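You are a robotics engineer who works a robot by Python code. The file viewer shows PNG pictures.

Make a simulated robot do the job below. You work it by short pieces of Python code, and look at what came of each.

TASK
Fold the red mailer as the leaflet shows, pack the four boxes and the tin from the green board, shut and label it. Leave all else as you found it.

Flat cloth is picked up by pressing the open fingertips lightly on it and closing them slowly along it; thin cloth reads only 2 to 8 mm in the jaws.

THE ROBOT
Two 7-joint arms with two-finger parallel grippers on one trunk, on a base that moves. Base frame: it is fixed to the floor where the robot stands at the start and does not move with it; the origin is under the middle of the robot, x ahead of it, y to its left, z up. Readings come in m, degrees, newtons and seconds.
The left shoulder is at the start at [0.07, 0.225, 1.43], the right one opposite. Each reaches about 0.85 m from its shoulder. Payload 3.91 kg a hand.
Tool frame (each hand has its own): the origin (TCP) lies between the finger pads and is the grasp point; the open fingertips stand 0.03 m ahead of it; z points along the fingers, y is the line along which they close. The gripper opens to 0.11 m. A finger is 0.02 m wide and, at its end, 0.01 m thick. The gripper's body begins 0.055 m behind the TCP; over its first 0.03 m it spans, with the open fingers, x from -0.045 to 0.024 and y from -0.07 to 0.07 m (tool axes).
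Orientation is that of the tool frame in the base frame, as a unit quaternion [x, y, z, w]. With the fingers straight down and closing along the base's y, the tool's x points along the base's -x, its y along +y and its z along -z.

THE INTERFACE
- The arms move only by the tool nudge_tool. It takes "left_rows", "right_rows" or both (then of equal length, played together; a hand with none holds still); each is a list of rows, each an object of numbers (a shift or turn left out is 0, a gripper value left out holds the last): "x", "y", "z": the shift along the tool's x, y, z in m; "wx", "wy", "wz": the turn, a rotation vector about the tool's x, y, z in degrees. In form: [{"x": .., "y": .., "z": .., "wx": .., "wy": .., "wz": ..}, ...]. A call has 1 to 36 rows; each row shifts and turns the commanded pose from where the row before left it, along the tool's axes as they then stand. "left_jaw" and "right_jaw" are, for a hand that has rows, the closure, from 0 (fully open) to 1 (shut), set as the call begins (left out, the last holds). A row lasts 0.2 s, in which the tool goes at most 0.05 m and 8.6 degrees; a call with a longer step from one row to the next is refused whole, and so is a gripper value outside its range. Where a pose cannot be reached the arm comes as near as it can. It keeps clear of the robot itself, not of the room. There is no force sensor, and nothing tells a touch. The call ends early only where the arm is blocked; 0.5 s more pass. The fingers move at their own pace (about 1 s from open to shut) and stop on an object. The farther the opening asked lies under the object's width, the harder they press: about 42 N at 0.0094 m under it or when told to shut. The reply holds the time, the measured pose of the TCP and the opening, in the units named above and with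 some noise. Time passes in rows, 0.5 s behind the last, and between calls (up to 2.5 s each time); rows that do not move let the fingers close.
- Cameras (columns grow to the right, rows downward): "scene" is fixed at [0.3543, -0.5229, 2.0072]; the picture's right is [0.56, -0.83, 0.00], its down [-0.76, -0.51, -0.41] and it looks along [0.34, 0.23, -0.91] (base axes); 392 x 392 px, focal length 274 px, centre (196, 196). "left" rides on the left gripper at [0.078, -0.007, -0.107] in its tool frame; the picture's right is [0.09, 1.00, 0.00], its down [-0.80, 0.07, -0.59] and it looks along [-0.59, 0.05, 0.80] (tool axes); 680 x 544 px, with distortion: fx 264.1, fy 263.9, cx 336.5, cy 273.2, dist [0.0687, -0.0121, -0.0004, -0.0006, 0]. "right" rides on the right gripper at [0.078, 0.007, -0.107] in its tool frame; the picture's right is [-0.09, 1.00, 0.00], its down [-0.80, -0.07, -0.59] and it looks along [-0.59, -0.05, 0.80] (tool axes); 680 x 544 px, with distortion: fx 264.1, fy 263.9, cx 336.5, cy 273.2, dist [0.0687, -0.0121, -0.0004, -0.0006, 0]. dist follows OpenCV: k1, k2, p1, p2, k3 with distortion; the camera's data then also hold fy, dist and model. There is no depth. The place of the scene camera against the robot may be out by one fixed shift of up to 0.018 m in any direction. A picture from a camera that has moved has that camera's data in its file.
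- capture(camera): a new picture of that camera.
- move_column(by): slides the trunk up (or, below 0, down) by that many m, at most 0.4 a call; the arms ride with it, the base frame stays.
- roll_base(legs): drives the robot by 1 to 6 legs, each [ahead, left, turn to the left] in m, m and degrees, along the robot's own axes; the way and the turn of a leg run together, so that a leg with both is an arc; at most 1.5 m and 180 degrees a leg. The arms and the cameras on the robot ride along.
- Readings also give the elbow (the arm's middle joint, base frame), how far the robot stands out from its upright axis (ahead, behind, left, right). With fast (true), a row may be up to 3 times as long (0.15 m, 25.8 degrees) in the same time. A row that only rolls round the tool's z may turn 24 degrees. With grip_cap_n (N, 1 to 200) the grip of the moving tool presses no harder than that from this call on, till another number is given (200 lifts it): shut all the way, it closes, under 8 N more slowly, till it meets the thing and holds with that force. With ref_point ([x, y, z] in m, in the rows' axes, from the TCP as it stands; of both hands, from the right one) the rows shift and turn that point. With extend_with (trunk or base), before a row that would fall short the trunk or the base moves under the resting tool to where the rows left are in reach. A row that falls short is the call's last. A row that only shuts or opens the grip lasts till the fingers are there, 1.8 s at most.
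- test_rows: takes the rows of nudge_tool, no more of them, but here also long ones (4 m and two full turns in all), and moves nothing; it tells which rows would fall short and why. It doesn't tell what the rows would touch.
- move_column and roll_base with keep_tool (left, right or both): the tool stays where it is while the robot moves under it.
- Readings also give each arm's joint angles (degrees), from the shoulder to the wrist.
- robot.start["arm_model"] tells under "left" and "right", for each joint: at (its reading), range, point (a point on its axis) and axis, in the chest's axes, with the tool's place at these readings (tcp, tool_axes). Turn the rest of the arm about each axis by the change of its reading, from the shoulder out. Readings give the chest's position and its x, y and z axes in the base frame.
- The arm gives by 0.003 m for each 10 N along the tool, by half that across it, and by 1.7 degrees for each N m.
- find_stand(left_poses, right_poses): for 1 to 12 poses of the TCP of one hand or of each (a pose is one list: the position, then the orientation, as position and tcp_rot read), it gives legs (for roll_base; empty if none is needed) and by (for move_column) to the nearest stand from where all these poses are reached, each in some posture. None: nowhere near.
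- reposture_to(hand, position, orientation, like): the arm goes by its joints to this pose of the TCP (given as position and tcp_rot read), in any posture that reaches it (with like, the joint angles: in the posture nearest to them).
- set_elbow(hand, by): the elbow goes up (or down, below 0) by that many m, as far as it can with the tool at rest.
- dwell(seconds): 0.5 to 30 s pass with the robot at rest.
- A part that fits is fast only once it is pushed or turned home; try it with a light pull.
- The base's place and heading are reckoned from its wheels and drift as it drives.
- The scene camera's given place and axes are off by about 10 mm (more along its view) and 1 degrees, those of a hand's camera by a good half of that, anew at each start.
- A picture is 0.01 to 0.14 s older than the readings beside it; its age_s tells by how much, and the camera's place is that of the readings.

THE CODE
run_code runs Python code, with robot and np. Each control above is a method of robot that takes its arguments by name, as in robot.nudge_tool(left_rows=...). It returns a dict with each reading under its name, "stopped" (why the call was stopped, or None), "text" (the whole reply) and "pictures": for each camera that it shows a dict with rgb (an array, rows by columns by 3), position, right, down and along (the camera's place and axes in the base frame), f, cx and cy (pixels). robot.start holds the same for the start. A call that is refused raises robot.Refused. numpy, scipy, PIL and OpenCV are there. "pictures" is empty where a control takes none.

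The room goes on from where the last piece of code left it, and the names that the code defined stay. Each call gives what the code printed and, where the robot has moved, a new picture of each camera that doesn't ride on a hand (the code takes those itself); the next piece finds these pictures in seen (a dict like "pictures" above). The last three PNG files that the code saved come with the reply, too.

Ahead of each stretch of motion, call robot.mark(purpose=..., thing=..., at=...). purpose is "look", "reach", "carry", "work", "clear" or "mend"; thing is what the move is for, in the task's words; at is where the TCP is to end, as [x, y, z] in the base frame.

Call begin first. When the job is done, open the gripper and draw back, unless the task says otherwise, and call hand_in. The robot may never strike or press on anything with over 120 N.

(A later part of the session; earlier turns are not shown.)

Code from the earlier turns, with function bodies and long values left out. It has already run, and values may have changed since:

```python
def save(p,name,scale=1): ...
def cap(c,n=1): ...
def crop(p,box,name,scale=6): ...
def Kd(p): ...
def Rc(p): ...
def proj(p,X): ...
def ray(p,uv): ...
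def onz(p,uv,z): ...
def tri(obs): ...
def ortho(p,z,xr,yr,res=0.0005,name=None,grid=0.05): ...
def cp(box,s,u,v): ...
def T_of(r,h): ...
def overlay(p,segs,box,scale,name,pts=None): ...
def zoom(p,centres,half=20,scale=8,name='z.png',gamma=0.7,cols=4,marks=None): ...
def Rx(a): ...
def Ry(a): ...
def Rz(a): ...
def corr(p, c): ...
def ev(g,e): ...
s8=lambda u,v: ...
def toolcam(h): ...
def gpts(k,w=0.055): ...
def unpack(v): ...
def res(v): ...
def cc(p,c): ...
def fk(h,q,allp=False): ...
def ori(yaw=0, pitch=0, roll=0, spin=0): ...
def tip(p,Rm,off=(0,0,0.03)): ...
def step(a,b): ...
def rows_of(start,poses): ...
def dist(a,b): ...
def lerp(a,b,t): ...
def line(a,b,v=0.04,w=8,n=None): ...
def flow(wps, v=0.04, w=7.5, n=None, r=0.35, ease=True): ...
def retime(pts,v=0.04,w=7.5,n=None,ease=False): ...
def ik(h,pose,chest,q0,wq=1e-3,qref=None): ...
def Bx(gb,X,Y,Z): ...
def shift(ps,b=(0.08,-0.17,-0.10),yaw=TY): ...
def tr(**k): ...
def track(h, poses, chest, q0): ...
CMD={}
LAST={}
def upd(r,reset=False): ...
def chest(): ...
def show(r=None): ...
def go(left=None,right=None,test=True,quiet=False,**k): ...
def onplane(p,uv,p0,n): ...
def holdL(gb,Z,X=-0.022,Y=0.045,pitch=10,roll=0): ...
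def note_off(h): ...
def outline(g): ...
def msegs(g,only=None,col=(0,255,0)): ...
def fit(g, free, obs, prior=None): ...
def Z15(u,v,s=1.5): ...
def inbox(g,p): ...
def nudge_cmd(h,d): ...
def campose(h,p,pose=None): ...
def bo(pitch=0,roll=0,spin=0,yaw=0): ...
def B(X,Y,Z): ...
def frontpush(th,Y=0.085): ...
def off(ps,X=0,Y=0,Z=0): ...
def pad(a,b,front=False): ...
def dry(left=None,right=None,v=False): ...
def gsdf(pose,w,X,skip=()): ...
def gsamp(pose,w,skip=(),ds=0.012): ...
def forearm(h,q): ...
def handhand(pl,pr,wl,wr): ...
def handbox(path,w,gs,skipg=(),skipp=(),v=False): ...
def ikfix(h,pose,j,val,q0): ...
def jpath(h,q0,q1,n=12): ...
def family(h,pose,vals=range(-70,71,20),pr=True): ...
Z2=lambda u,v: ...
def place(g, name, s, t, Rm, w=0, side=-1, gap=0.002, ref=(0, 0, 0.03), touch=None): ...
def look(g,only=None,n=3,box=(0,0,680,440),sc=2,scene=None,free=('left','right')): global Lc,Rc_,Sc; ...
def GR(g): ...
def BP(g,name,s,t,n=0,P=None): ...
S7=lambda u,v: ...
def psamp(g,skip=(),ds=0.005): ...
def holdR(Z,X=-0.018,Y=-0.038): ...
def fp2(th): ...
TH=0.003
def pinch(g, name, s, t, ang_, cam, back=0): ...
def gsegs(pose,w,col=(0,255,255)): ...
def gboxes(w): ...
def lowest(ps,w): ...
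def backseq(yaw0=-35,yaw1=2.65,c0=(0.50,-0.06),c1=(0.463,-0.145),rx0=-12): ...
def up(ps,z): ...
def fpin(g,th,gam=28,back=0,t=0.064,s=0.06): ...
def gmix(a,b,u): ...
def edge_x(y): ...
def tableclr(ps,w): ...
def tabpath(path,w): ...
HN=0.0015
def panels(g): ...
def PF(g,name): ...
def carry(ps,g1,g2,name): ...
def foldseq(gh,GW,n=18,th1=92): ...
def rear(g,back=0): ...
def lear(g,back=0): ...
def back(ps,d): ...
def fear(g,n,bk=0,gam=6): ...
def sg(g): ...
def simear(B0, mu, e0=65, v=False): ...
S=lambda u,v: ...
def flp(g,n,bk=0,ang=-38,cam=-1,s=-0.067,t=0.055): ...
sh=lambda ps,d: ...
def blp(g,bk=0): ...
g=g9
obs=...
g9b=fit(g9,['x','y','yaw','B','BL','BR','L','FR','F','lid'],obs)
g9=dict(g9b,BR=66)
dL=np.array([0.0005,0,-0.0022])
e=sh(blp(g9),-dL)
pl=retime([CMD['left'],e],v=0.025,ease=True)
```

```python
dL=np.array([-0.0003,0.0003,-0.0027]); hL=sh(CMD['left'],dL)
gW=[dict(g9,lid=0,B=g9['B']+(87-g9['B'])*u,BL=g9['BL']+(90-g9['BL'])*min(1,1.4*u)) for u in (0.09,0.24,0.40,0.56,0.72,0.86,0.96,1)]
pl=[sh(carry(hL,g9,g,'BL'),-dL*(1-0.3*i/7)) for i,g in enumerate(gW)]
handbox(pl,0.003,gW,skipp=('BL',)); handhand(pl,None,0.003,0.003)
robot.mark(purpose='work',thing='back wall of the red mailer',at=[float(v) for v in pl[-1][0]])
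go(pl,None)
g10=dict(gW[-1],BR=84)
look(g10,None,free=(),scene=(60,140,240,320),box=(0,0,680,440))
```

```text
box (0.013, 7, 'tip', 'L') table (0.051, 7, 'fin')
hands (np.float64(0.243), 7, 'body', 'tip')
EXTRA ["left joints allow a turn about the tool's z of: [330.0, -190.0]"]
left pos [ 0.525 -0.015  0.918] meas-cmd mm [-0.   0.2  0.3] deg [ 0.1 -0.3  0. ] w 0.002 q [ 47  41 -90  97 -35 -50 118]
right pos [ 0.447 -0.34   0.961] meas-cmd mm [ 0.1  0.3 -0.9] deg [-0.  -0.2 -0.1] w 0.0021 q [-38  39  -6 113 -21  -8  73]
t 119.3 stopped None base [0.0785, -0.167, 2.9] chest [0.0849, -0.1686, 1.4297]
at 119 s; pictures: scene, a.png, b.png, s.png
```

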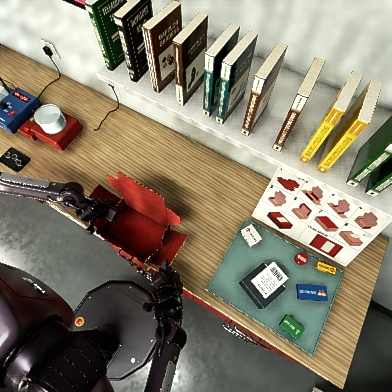

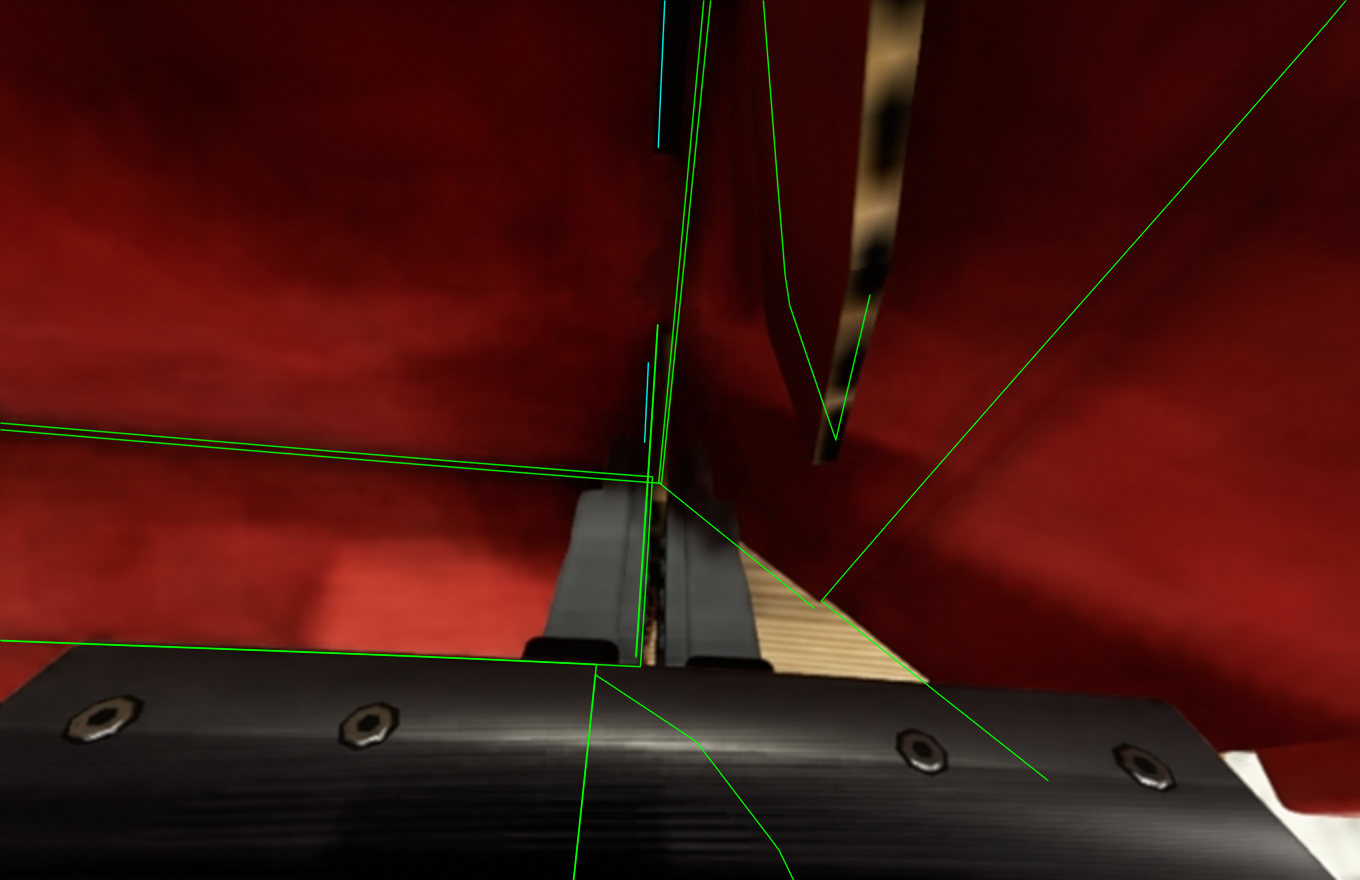

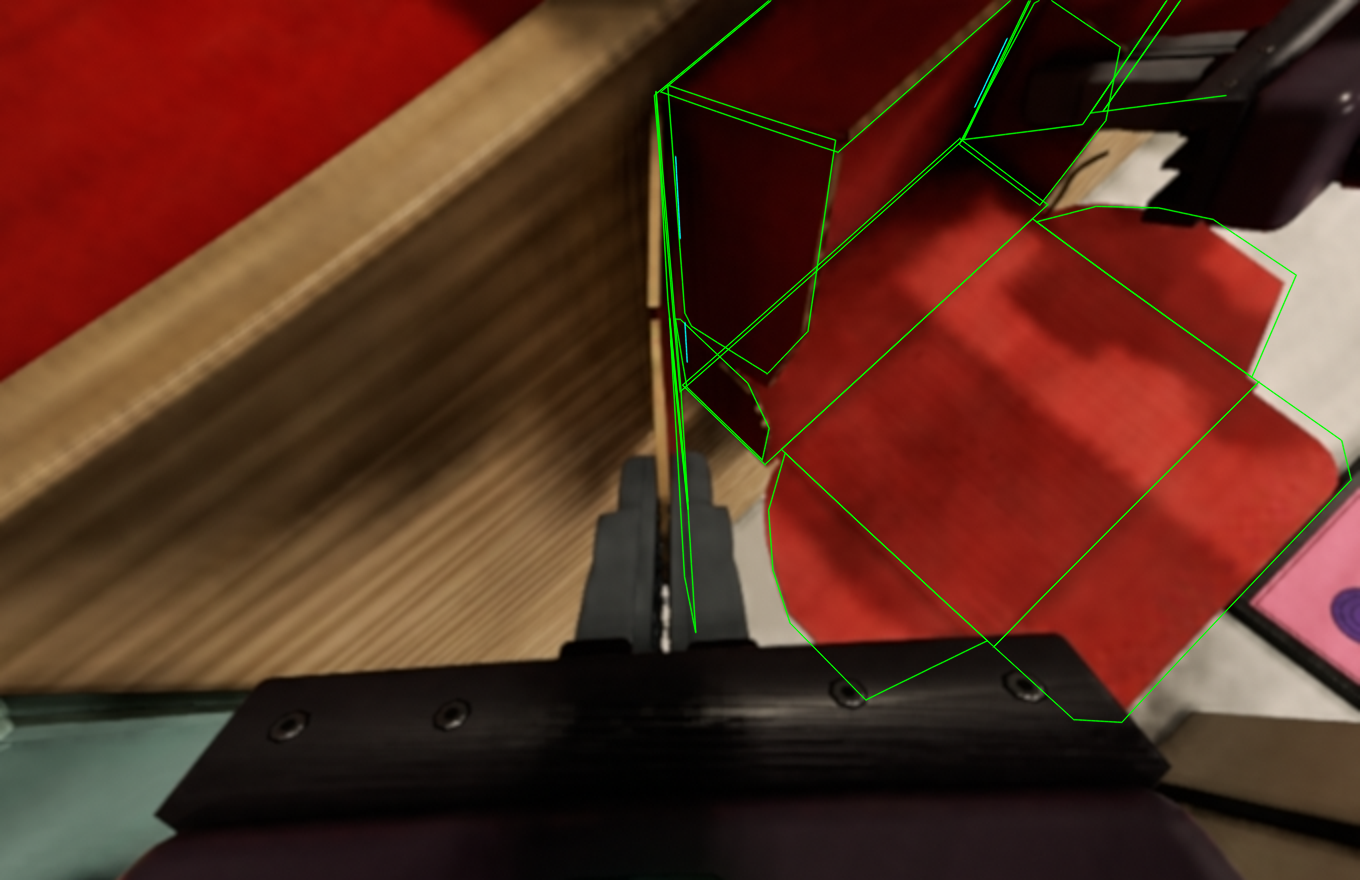

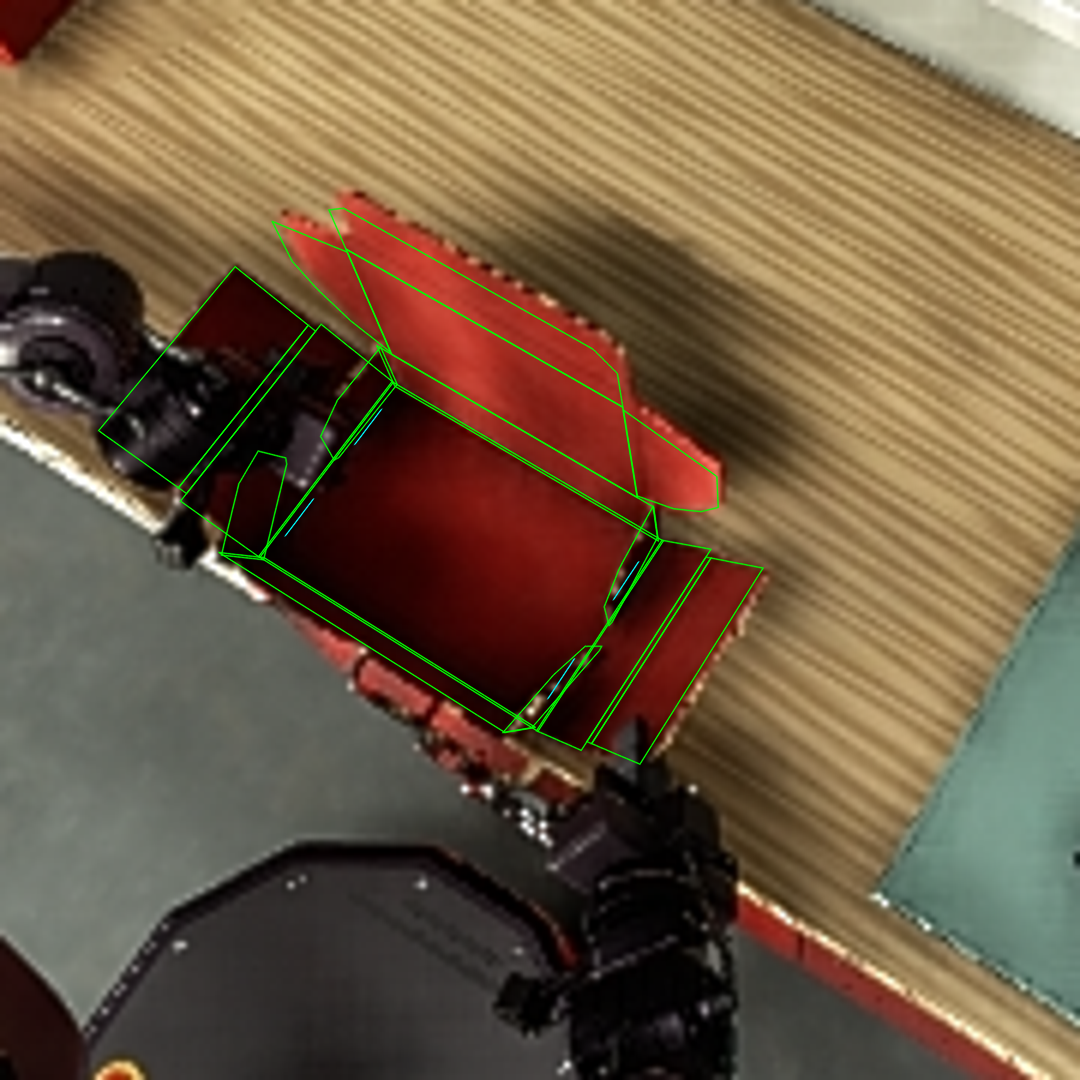

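```python
def rol(g,n,t,w,u1,Z1,X=0.04,lean=14):
    # finger 1's pad-side tip edge stands u1 outside the upright outer wall's outer face, Z1 above the floor
    s=1 if n=='L' else -1; t=np.radians(t); l=np.radians(lean)
    v=np.array([0,-s*np.cos(t),-np.sin(t)]); X_=np.array([1.,0,0])
    z=np.cos(l)*v+np.sin(l)*X_; x=-np.cos(l)*X_+np.sin(l)*v; y=np.cross(z,x); f1=np.array([0,s*np.sin(t),-np.cos(t)])
    Yo=abs(inbox(dict(g,**{n:90}),BP(dict(g,**{n:90}),n,0,0.03,-TH))[1])
    c=np.array([X,s*(Yo+u1),Z1]); p=c-f1*w/2-0.03*z-0.007*x
    return (np.array([g['x'],g['y'],g['z']])+GR(g)@p,GR(g)@np.c_[x,y,z])
print(TH,HN)
gq=dict(g10,R=90,Rr=90,Ri=90,BR=90,FR=90,F=88)
for nm in ('R','Rr','Ri','BR'):
    print(nm,inbox(gq,BP(gq,nm,0,0,0)),inbox(gq,BP(gq,nm,0,0,-TH)))
print(inbox(gq,BP(gq,'Ri',0,g10['hi'],0)))
g10=dict(g10,R=42)
W=0.045
a=CMD['right']; s0=rol(g10,'R',22,W,0.135,0.028)
m1=back(a,0.055); m2=lerp(m1,s0,0.5); m2=(m2[0]+np.array([0,-0.04,0.0]),m2[1])
pr=[a,a]+flow([a,m1,m2,s0],v=0.04,w=8)
print(len(pr)); handbox(pr[3:],W,g10,v=True)
pA=flow([s0,rol(g10,'R',22,W,0.05,0.042),rol(g10,'R',25,W,0.001,0.052)],v=0.02,w=6)
pB=[rol(g10,'R',t,W,0.0005,0.052) for t in np.linspace(25,90,10)[1:]]
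pC=[rol(g10,'R',90,W,0.0005,z) for z in (0.045,0.038,0.032)]
handbox(pA+pB+pC,W,dict(g10,R=90),skipp=('R','Rr','Ri'))
dry(None,pr+pA+pB+pC,v=True); handhand(None,pr+pA+pB+pC,0.003,W)
```

```text
0.003 0.0015
R [ 0.    -0.117 -0.001] [ 0.    -0.12  -0.001]
Rr [-0.    -0.119  0.065] [-0.    -0.119  0.068]
Ri [-0.    -0.113  0.067] [ 0.    -0.11   0.067]
BR [ 0.078 -0.114 -0.001] [ 0.078 -0.117 -0.001]
[-0.    -0.113  0.001]
9
   (0.022, 0, 'tip', 'Ri', 0.105, 'fin')
   (0.017, 1, 'tip', 'Ri', 0.082, 'fin')
   (0.024, 2, 'tip', 'Ri', 0.066, 'fin')
   (0.022, 3, 'tip', 'Ri', 0.05, 'fin')
   (0.019, 4, 'tip', 'Ri', 0.034, 'fin')
   (0.02, 5, 'tip', 'Ri', 0.028, 'fin')
box (0.017, 1, 'tip', 'Ri') table (0.028, 5, 'fin')
box (0.001, 19, 'fin', 'BR') table (0.03, 0, 'fin')
every row is in reach
right 29 end [ 29.  23. -52.  83. -60. -60. 108.   0.] min [-46.  22. -52.  38. -67. -62.  70.   0.] max [ 30.  52.   4. 117. -21.  46. 112.   0.]
[[-37.  39.  -6. 114. -21.  -8.  74.   0.]
 [-37.  39.  -6. 114. -21.  -8.  74.   0.]
 [-43.  41.  -2. 117. -21.  -7.  75.   0.]
 [-46.  46.   4. 117. -26.  -0.  81.   0.]
 [-35.  50.   1. 106. -34.  10.  86.   0.]
 [-20.  52.  -7.  91. -43.  20.  86.   0.]
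 [ -1.  50. -20.  75. -52.  28.  83.   0.]
 [ 20.  44. -36.  52. -63.  38.  75.   0.]
 [ 30.  39. -48.  38. -67.  46.  70.   0.]
 [ 28.  39. -43.  42. -66.  42.  72.   0.]
 [ 24.  39. -38.  48. -65.  38.  74.   0.]
 [ 21.  38. -35.  53. -64.  34.  77.   0.]
 [ 19.  37. -32.  57. -62.  31.  79.   0.]
 [ 17.  36. -31.  61. -60.  27.  81.   0.]
 [ 15.  35. -30.  65. -59.  23.  84.   0.]
 [ 14.  34. -29.  69. -57.  20.  86.   0.]
 [ 13.  34. -29.  70. -56.  18.  87.   0.]
 [ 12.  35. -29.  77. -55.   9.  90.   0.]
 [ 12.  36. -30.  82. -54.  -1.  93.   0.]
 [ 13.  36. -32.  86. -53. -10.  95.   0.]
 [ 15.  36. -34.  89. -54. -19.  98.   0.]
 [ 18.  34. -37.  91. -55. -28. 100.   0.]
 [ 20.  33. -40.  91. -57. -37. 102.   0.]
 [ 23.  30. -44.  91. -59. -46. 105.   0.]
 [ 26.  26. -46.  89. -63. -54. 108.   0.]
 [ 28.  22. -49.  85. -67. -62. 112.   0.]
 [ 28.  22. -50.  85. -64. -62. 110.   0.]
 [ 29.  23. -51.  84. -62. -61. 109.   0.]
 [ 29.  23. -52.  83. -60. -60. 108.   0.]]
hands (np.float64(0.105), 25, 'body', 'body')
at 119 s; pictures: scene
```

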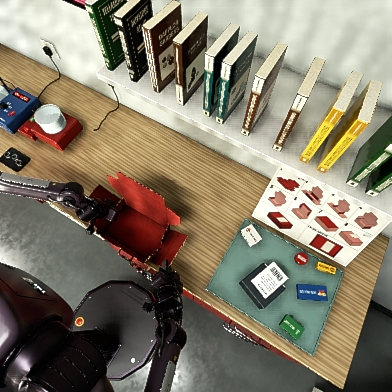

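```python
Sc=cc(cap('scene',8),'scene'); overlay(Sc,[],(200,205,350,365),7,'s.png')
```

```text
at 119 s; pictures: s.png
```

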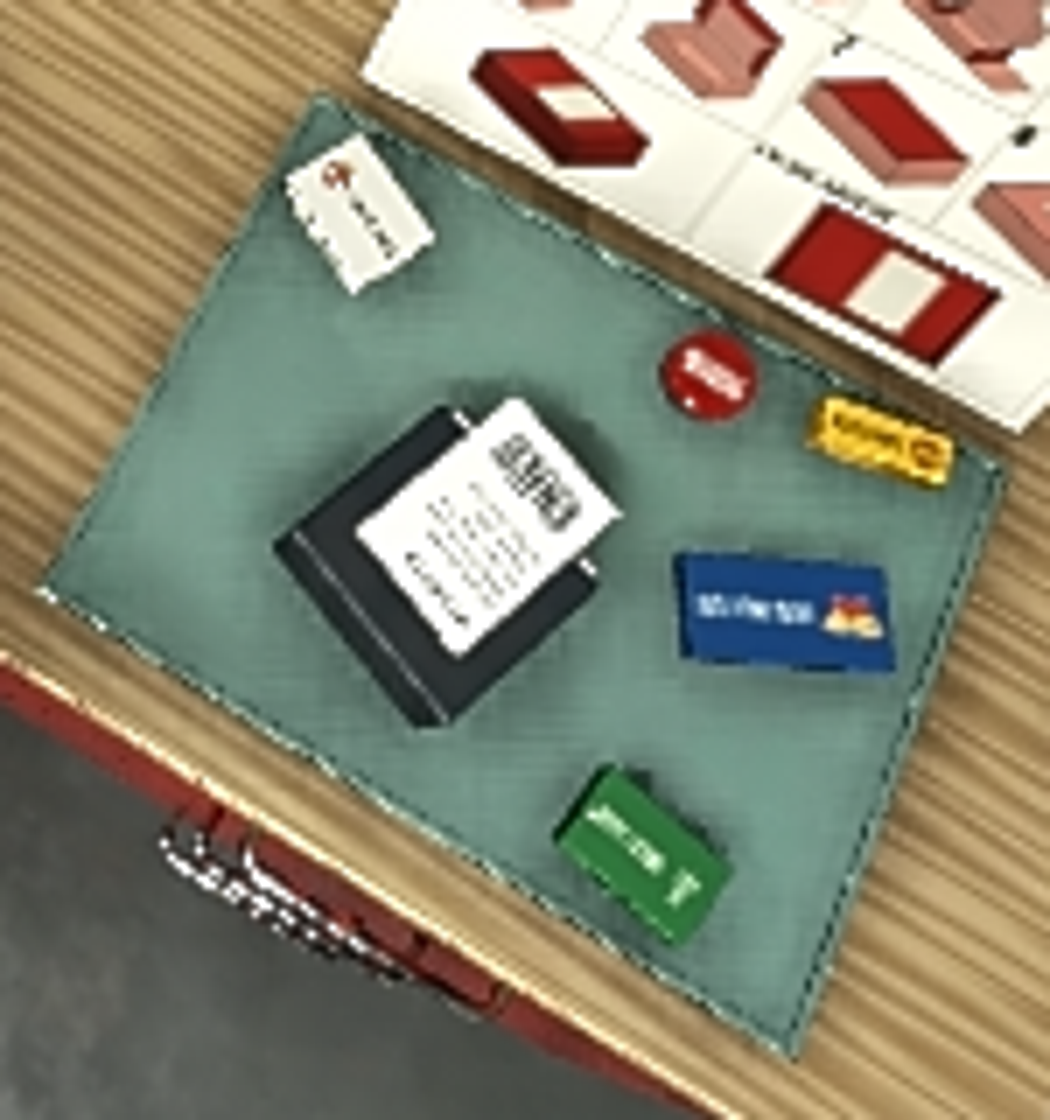

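```python
S=lambda u,v: cp((200,205,350,365),7,u,v)
for bot,top in (((273,545),(296,533)),((420,728),(445,722))):
    b=onz(Sc,S(*bot),0.865)[0]
    best=min((np.linalg.norm(onz(Sc,S(*top),z)[0][:2]-b[:2]),z) for z in np.arange(0.87,1.05,0.002)); print(b,best)
for z in (0.92,0.95):
    print(z,[onz(Sc,S(*q),z)[0][:2] for q in ((296,533),(445,722),(597,575),(452,405))])
q=track('right',pr+pA[:2],chest(),LAST['right_joint angles'])
for i in (7,8,9): 
    f=forearm('right',q[i]); print(f[0],f[-1])
```

```text
[ 0.567 -0.596  0.865] (np.float64(0.002525980925325287), np.float64(0.934))
[ 0.528 -0.709  0.865] (np.float64(0.0008909504672438232), np.float64(0.924))
0.92 [array([ 0.568, -0.599]), array([ 0.529, -0.71 ]), array([ 0.639, -0.743]), array([ 0.675, -0.637])]
0.95 [array([ 0.562, -0.597]), array([ 0.525, -0.704]), array([ 0.631, -0.737]), array([ 0.666, -0.634])]
[ 0.263 -0.585  1.223] [ 0.506 -0.578  1.004]
[ 0.305 -0.563  1.228] [ 0.525 -0.578  0.992]
[ 0.296 -0.564  1.223] [ 0.524 -0.566  0.994]
at 119 s; pictures: none, as the robot has not moved
```

```python
a=CMD['right']; s0=rol(g10,'R',26,W,0.132,0.030)
m1=back(a,0.055); m2=lerp(m1,s0,0.5); m2=(m2[0]+np.array([0,-0.04,0.0]),m2[1])
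pr=[a,a]+flow([a,m1,m2,s0],v=0.04,w=8)
handbox(pr[3:],W,g10)
robot.mark(purpose='reach',thing='right side wall of the red mailer',at=[float(v) for v in s0[0]])
go(None,pr,right_jaw=0.59)
look(g10,None,free=(),scene=(60,140,240,320),box=(0,0,680,440))
```

```text
box (0.014, 4, 'tip', 'Ri') table (0.032, 5, 'fin')
EXTRA ["right joints allow a turn about the tool's z of: [110.0, -340.0]"]
left pos [ 0.525 -0.015  0.918] meas-cmd mm [-0.2  0.1  0.4] deg [ 0.3 -0.2 -0. ] w 0.002 q [ 47  41 -90  97 -35 -51 119]
right pos [ 0.56  -0.399  0.924] meas-cmd mm [-1.4  0.3 -2.3] deg [ 0.  -0.1  0.1] w 0.0447 q [ 24  42 -38  49 -65  36  74]
t 123.0 stopped None base [0.0785, -0.167, 2.9] chest [0.085, -0.1692, 1.4298]
at 123 s; pictures: scene, a.png, b.png, s.png
```

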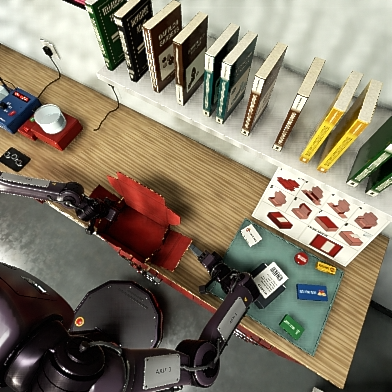

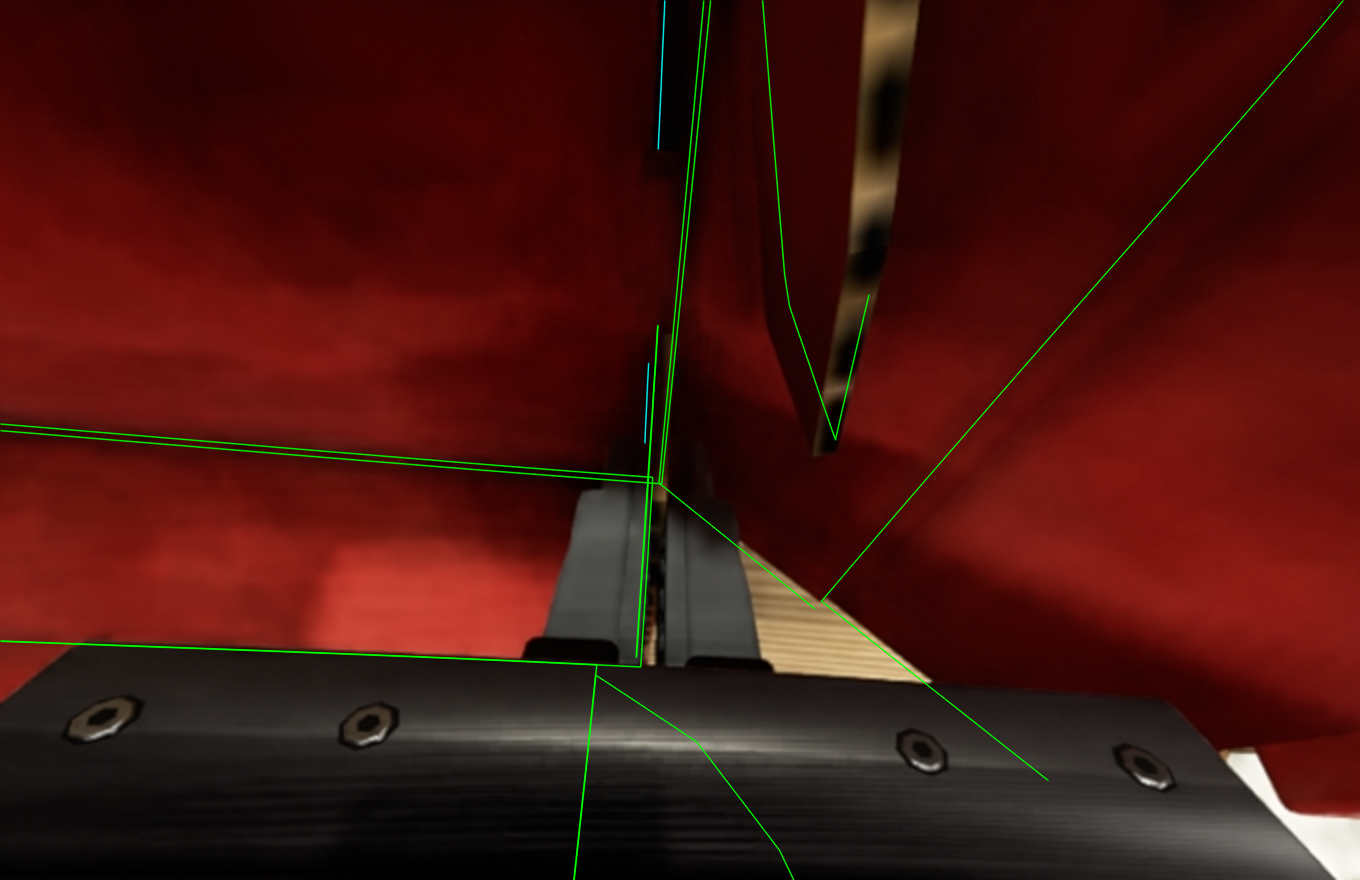

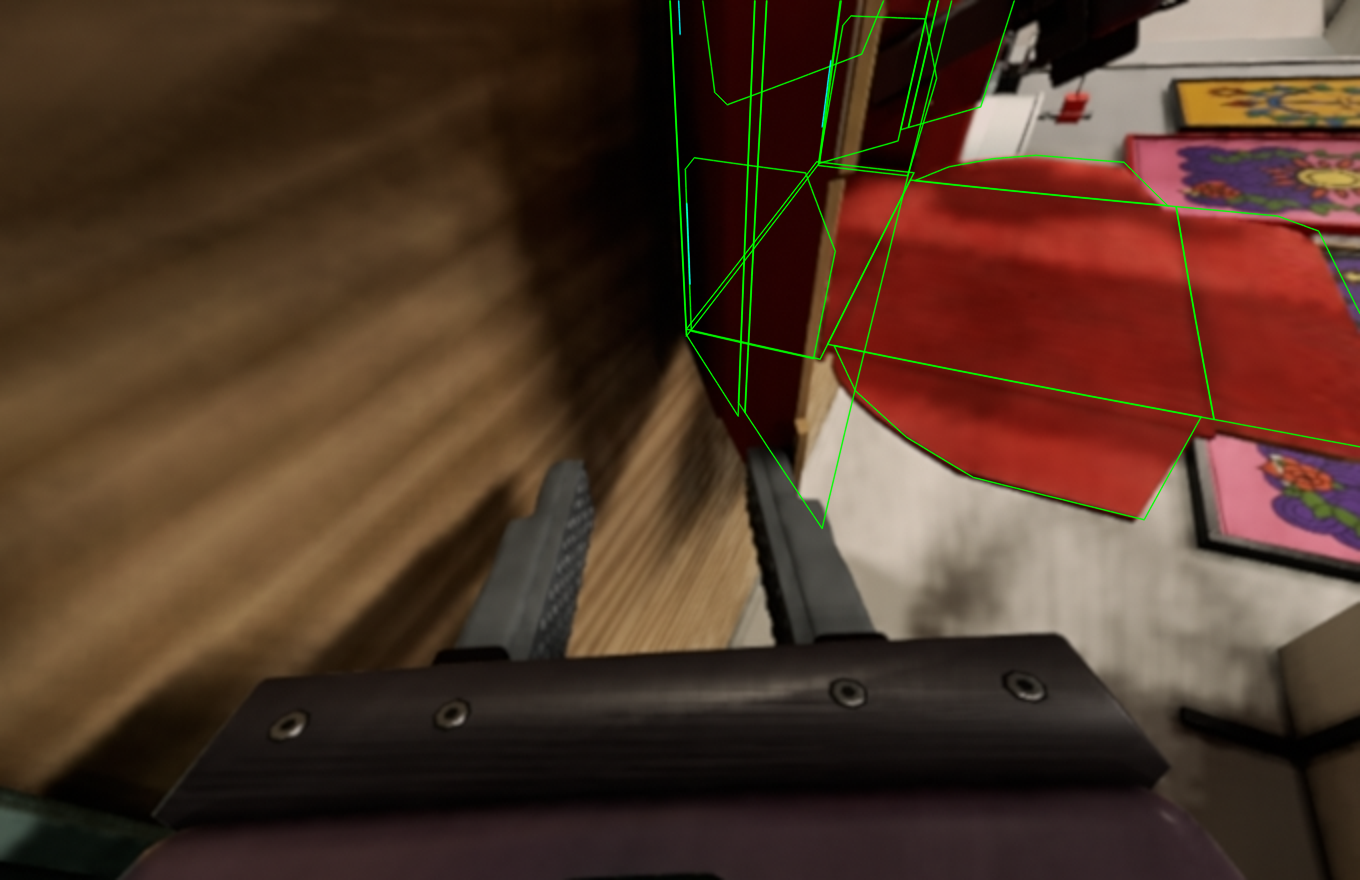

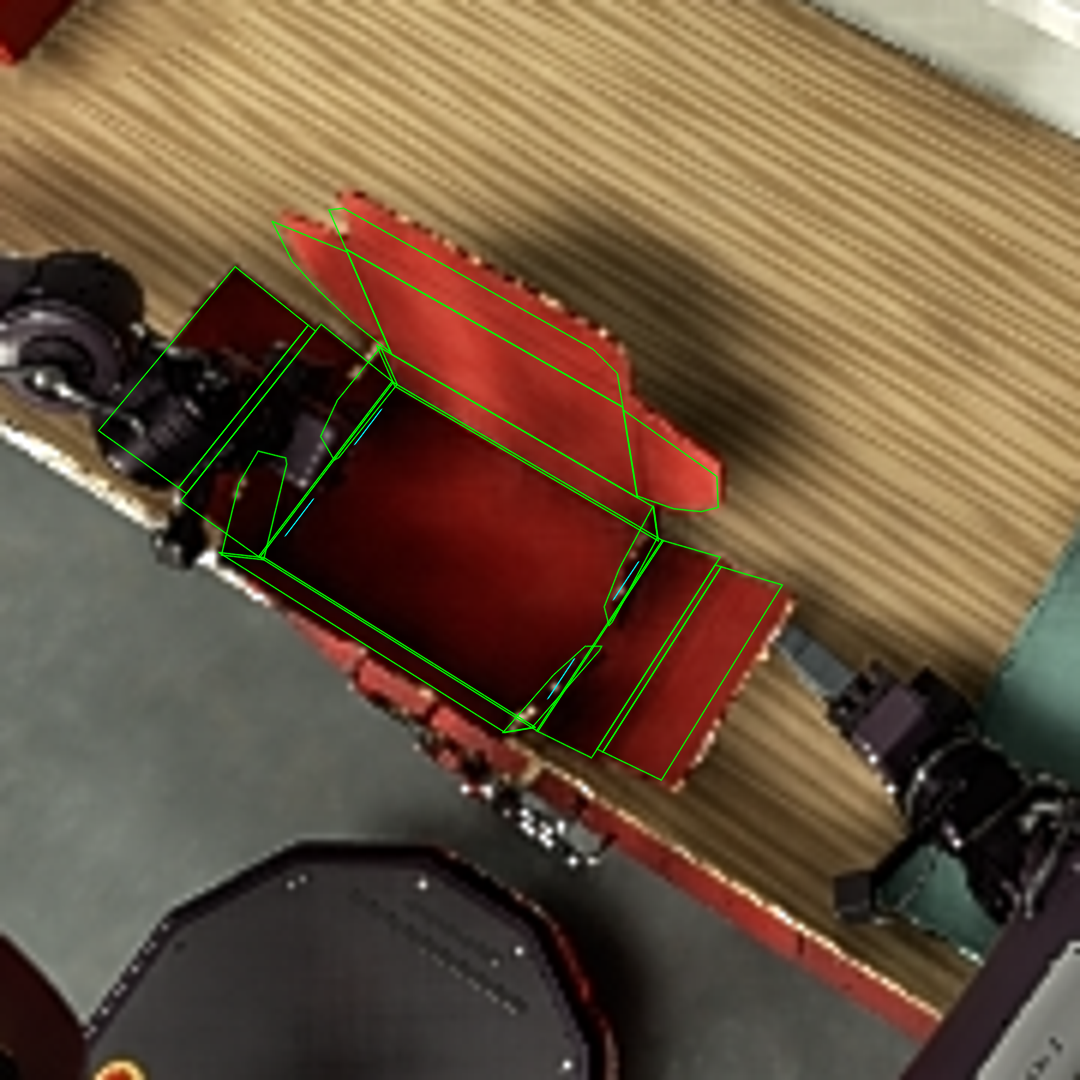

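```python
dR=np.array([-0.001,0.0005,-0.0015])
pA=flow([CMD['right'],sh(rol(g10,'R',26,W,0.055,0.036),-dR),sh(rol(g10,'R',28,W,0.002,0.052),-dR)],v=0.02,w=6)
robot.mark(purpose='work',thing='right side wall of the red mailer',at=[float(v) for v in rol(g10,'R',90,W,0,0.032)[0]])
go(None,pA)
look(dict(g10,R=90,Rr=20,Ri=20,FR=90,BR=90),None,free=(),scene=(60,140,240,320),box=(0,0,680,440))
```

```text
EXTRA ["right joints allow a turn about the tool's z of: [100.0, -330.0]"]
left pos [ 0.526 -0.012  0.916] meas-cmd mm [ 0.9  3.6 -1.2] deg [ 0.1 -0.1  0.9] w 0.002 q [ 47  41 -90  97 -35 -51 119]
right pos [ 0.555 -0.268  0.951] meas-cmd mm [-1.   0.8  0.2] deg [0.4 0.  0.2] w 0.0446 q [ 12  35 -29  74 -56  15  88]
t 125.1 stopped None base [0.0785, -0.167, 2.9] chest [0.085, -0.1689, 1.4298]
at 125 s; pictures: scene, a.png, b.png, s.png
```

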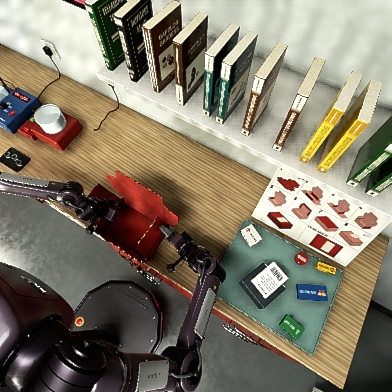

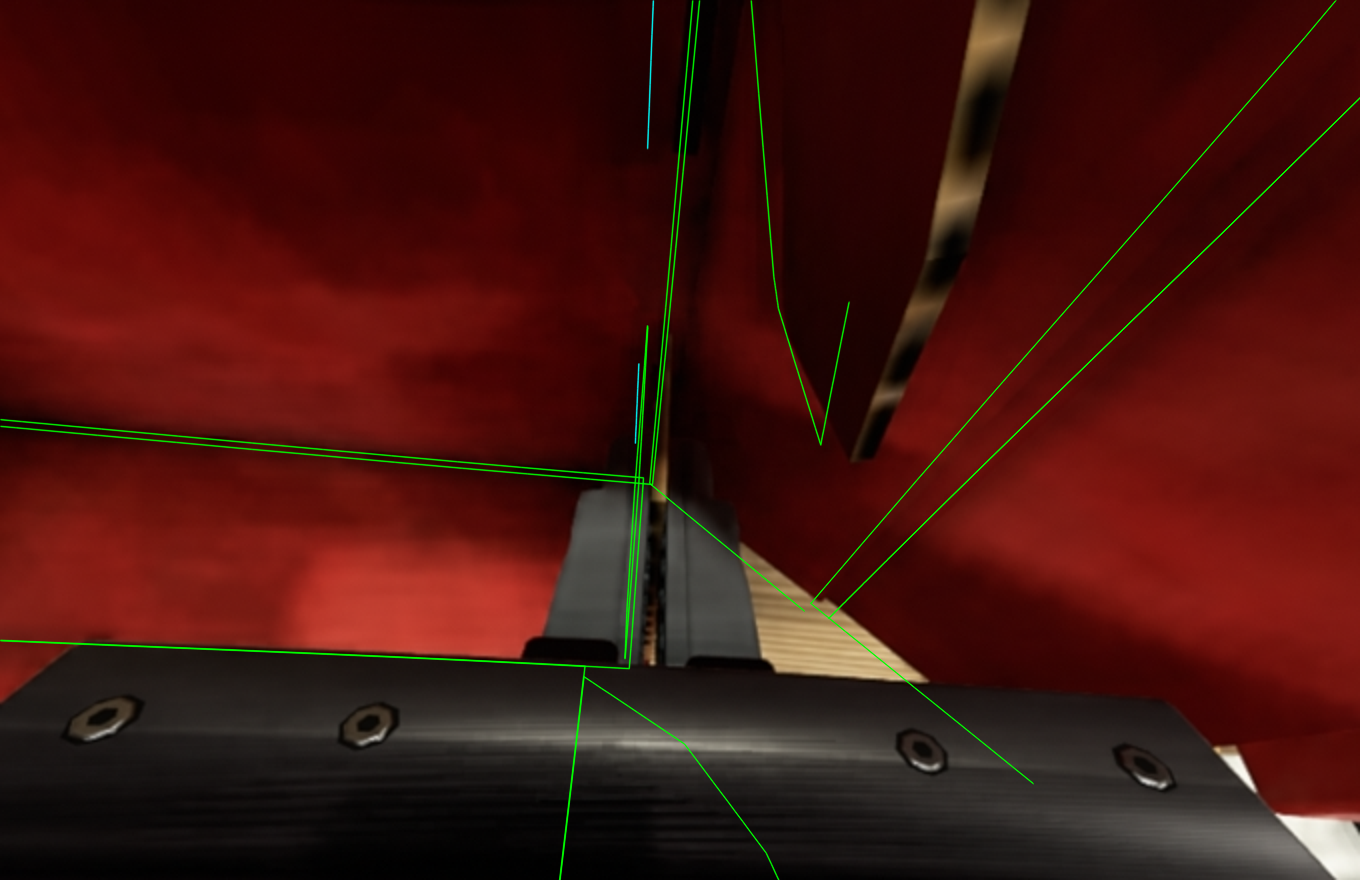

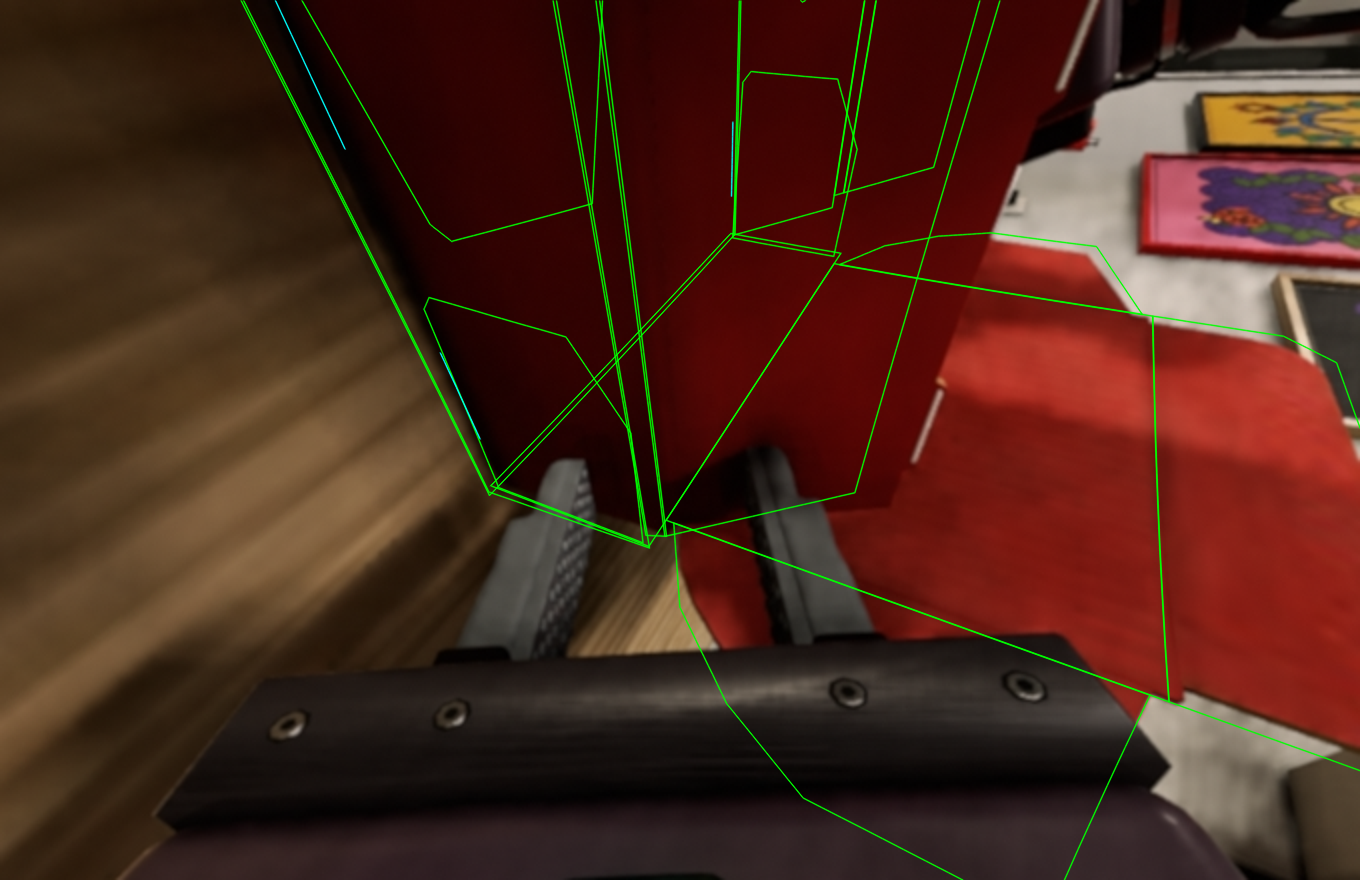

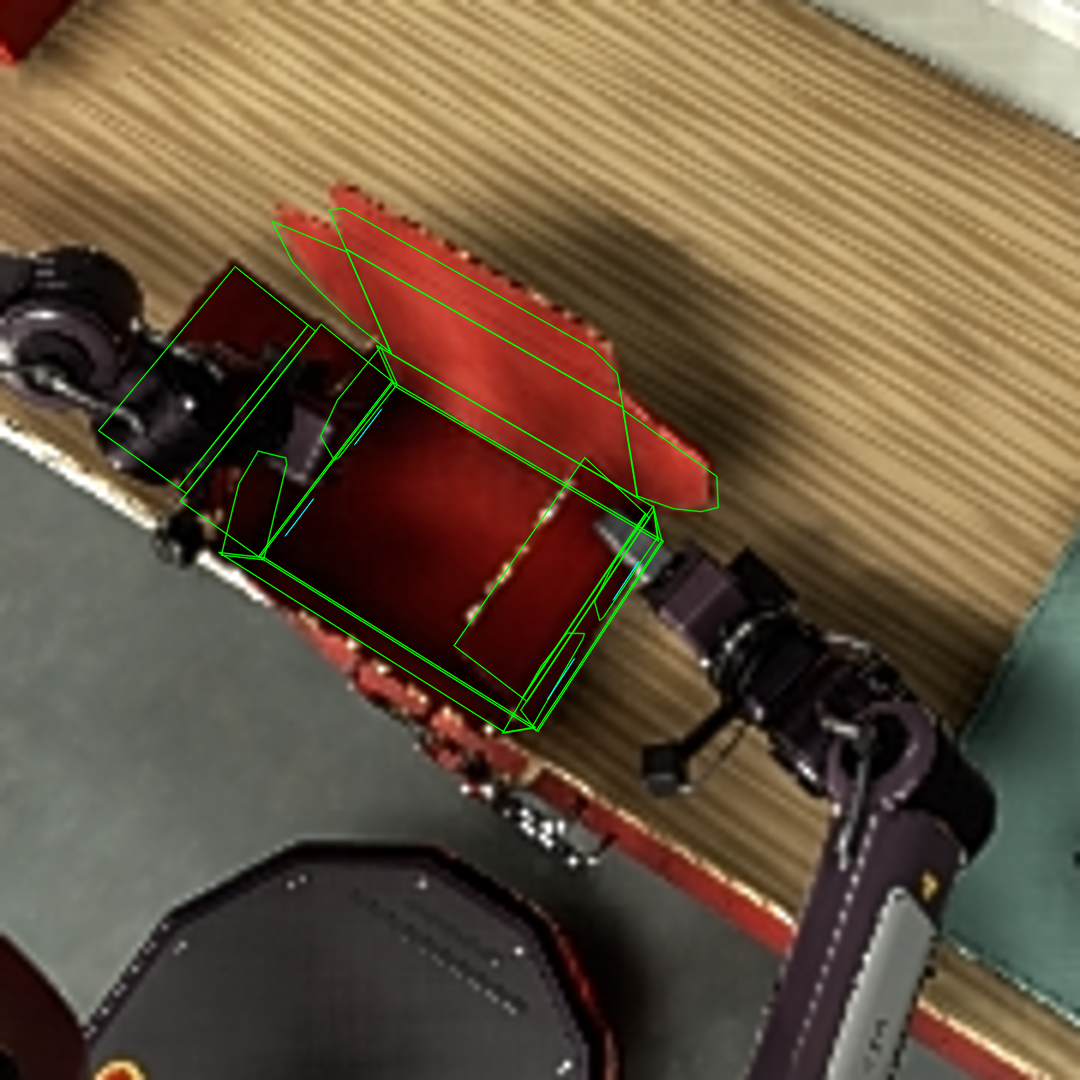

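```python
pB=[sh(rol(g10,'R',t,W,-0.002*min(1,(t-28)/15),0.052),-dR) for t in (33,40,47,54,61,67,70)]
go(None,pB)
g11=dict(g10,R=90,Rr=45,Ri=48,FR=90,BR=90,F=80,y=g10['y']+0.003)
look(g11,('floor','R','Rr','Ri','F','FR','B'),free=(),scene=(80,170,200,290),box=(0,0,680,440))
```

```text
EXTRA ["right joints allow a turn about the tool's z of: [130.0, -330.0]"]
left pos [ 0.526 -0.012  0.916] meas-cmd mm [ 0.8  3.3 -1.4] deg [ 0.3 -0.3  0.7] w 0.002 q [ 47  41 -90  96 -35 -51 119]
right pos [ 0.557 -0.238  0.96 ] meas-cmd mm [ 2.  -0.4  7. ] deg [ 0.6 -0.6  0.3] w 0.0446 q [ 21  32 -40  93 -58 -39 104]
t 126.8 stopped None base [0.0785, -0.1671, 2.9] chest [0.0823, -0.1693, 1.4309]
at 127 s; pictures: scene, a.png, b.png, s.png
```

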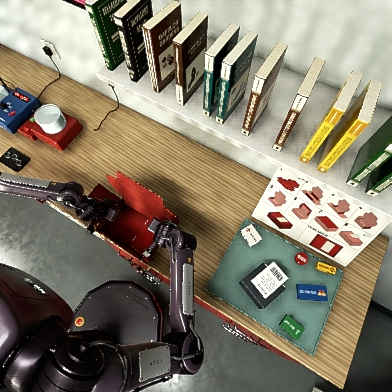

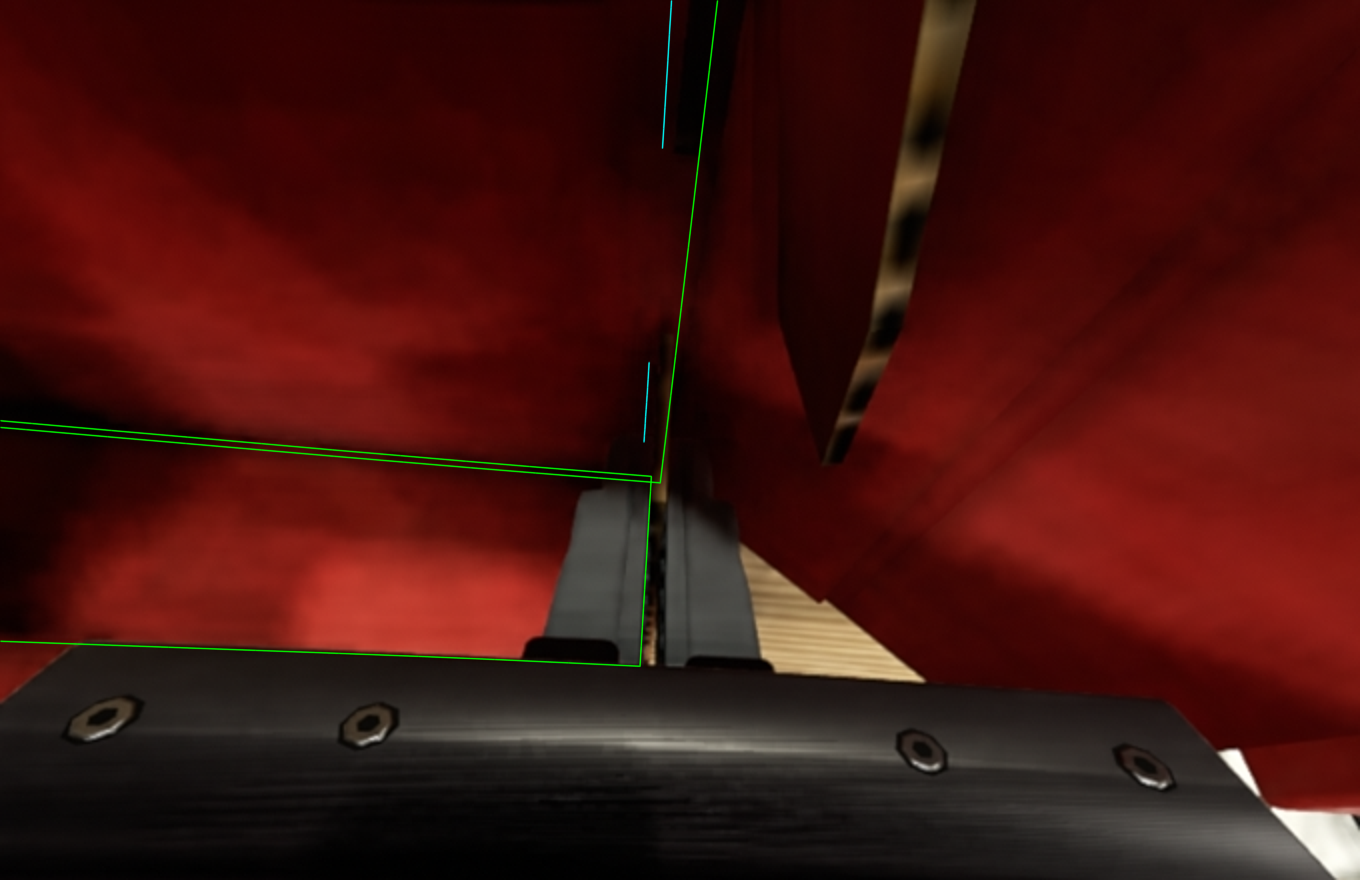

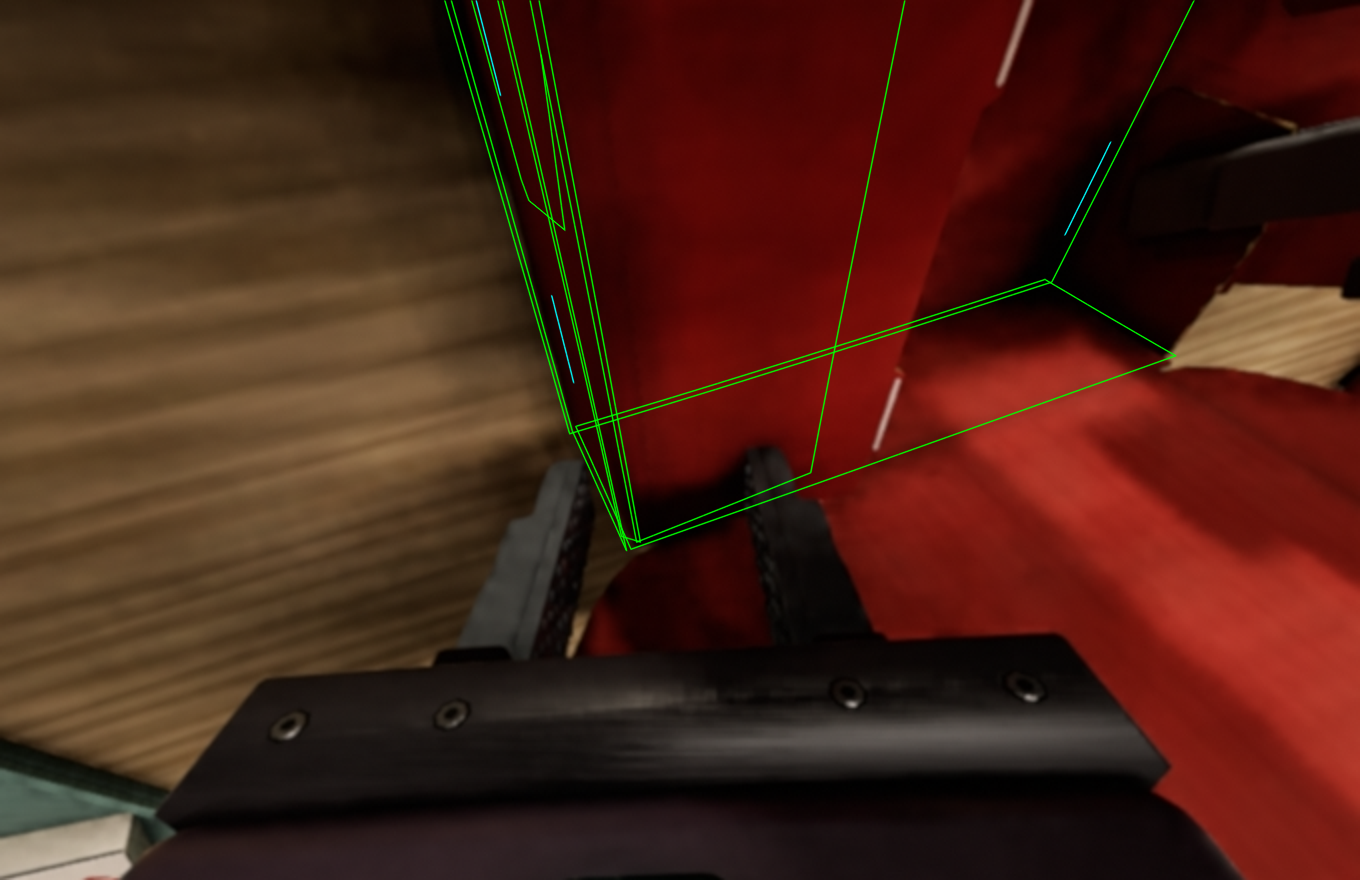

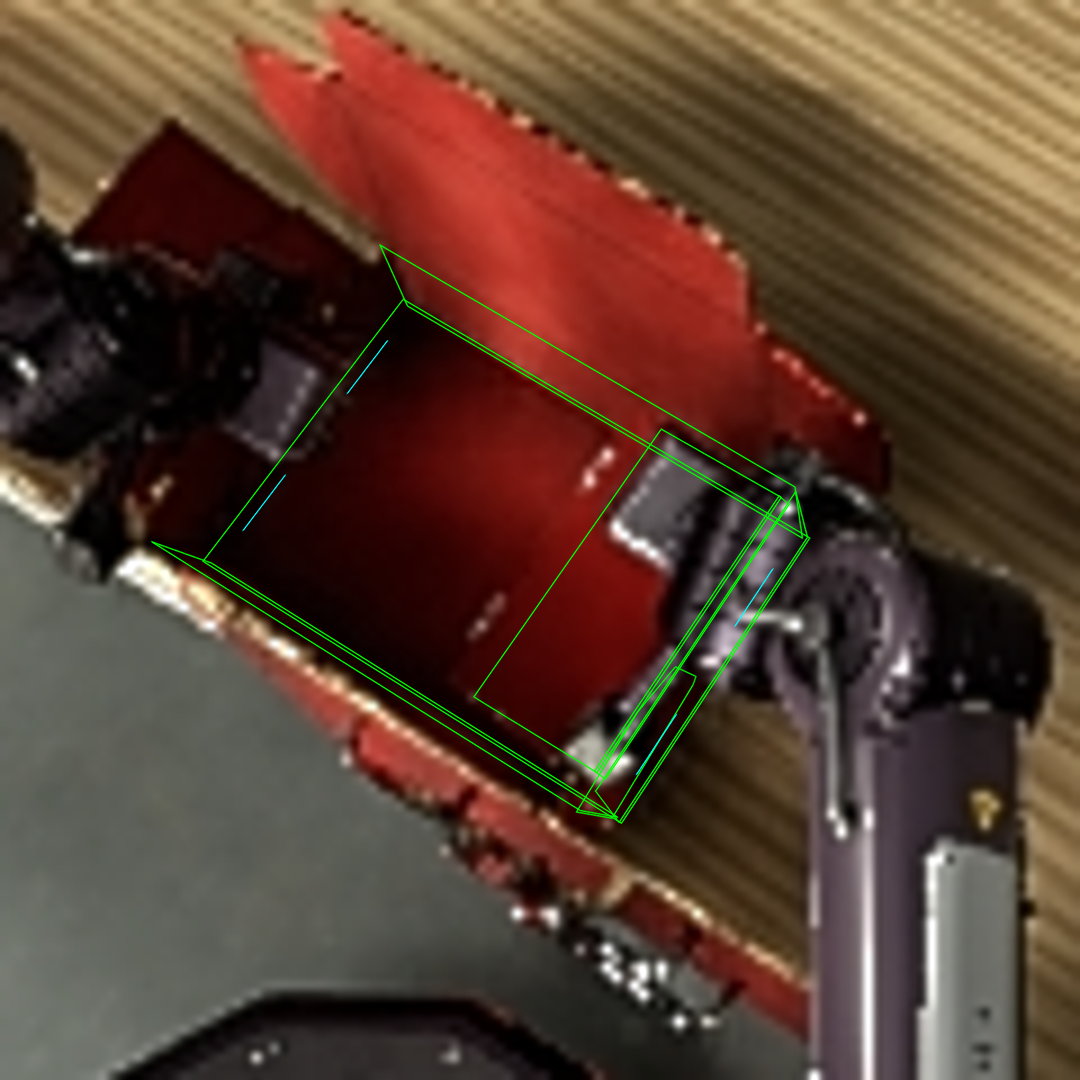

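```python
def enh(p,g=0.5):
    q=dict(p); q['rgb']=(255*(p['rgb']/255.)**g).astype(np.uint8); return q
Rc_=cc(cap('right',12),'right'); Lc=cc(cap('left',12),'left')
overlay(enh(Rc_),[],(180,0,540,300),3.5,'b.png'); overlay(enh(Lc),[],(0,0,680,400),2,'a.png')
Sc=cc(cap('scene',10),'scene'); overlay(enh(Sc,0.6),[],(100,200,190,290),12,'s.png')
```

```text
at 127 s; pictures: b.png, a.png, s.png
```

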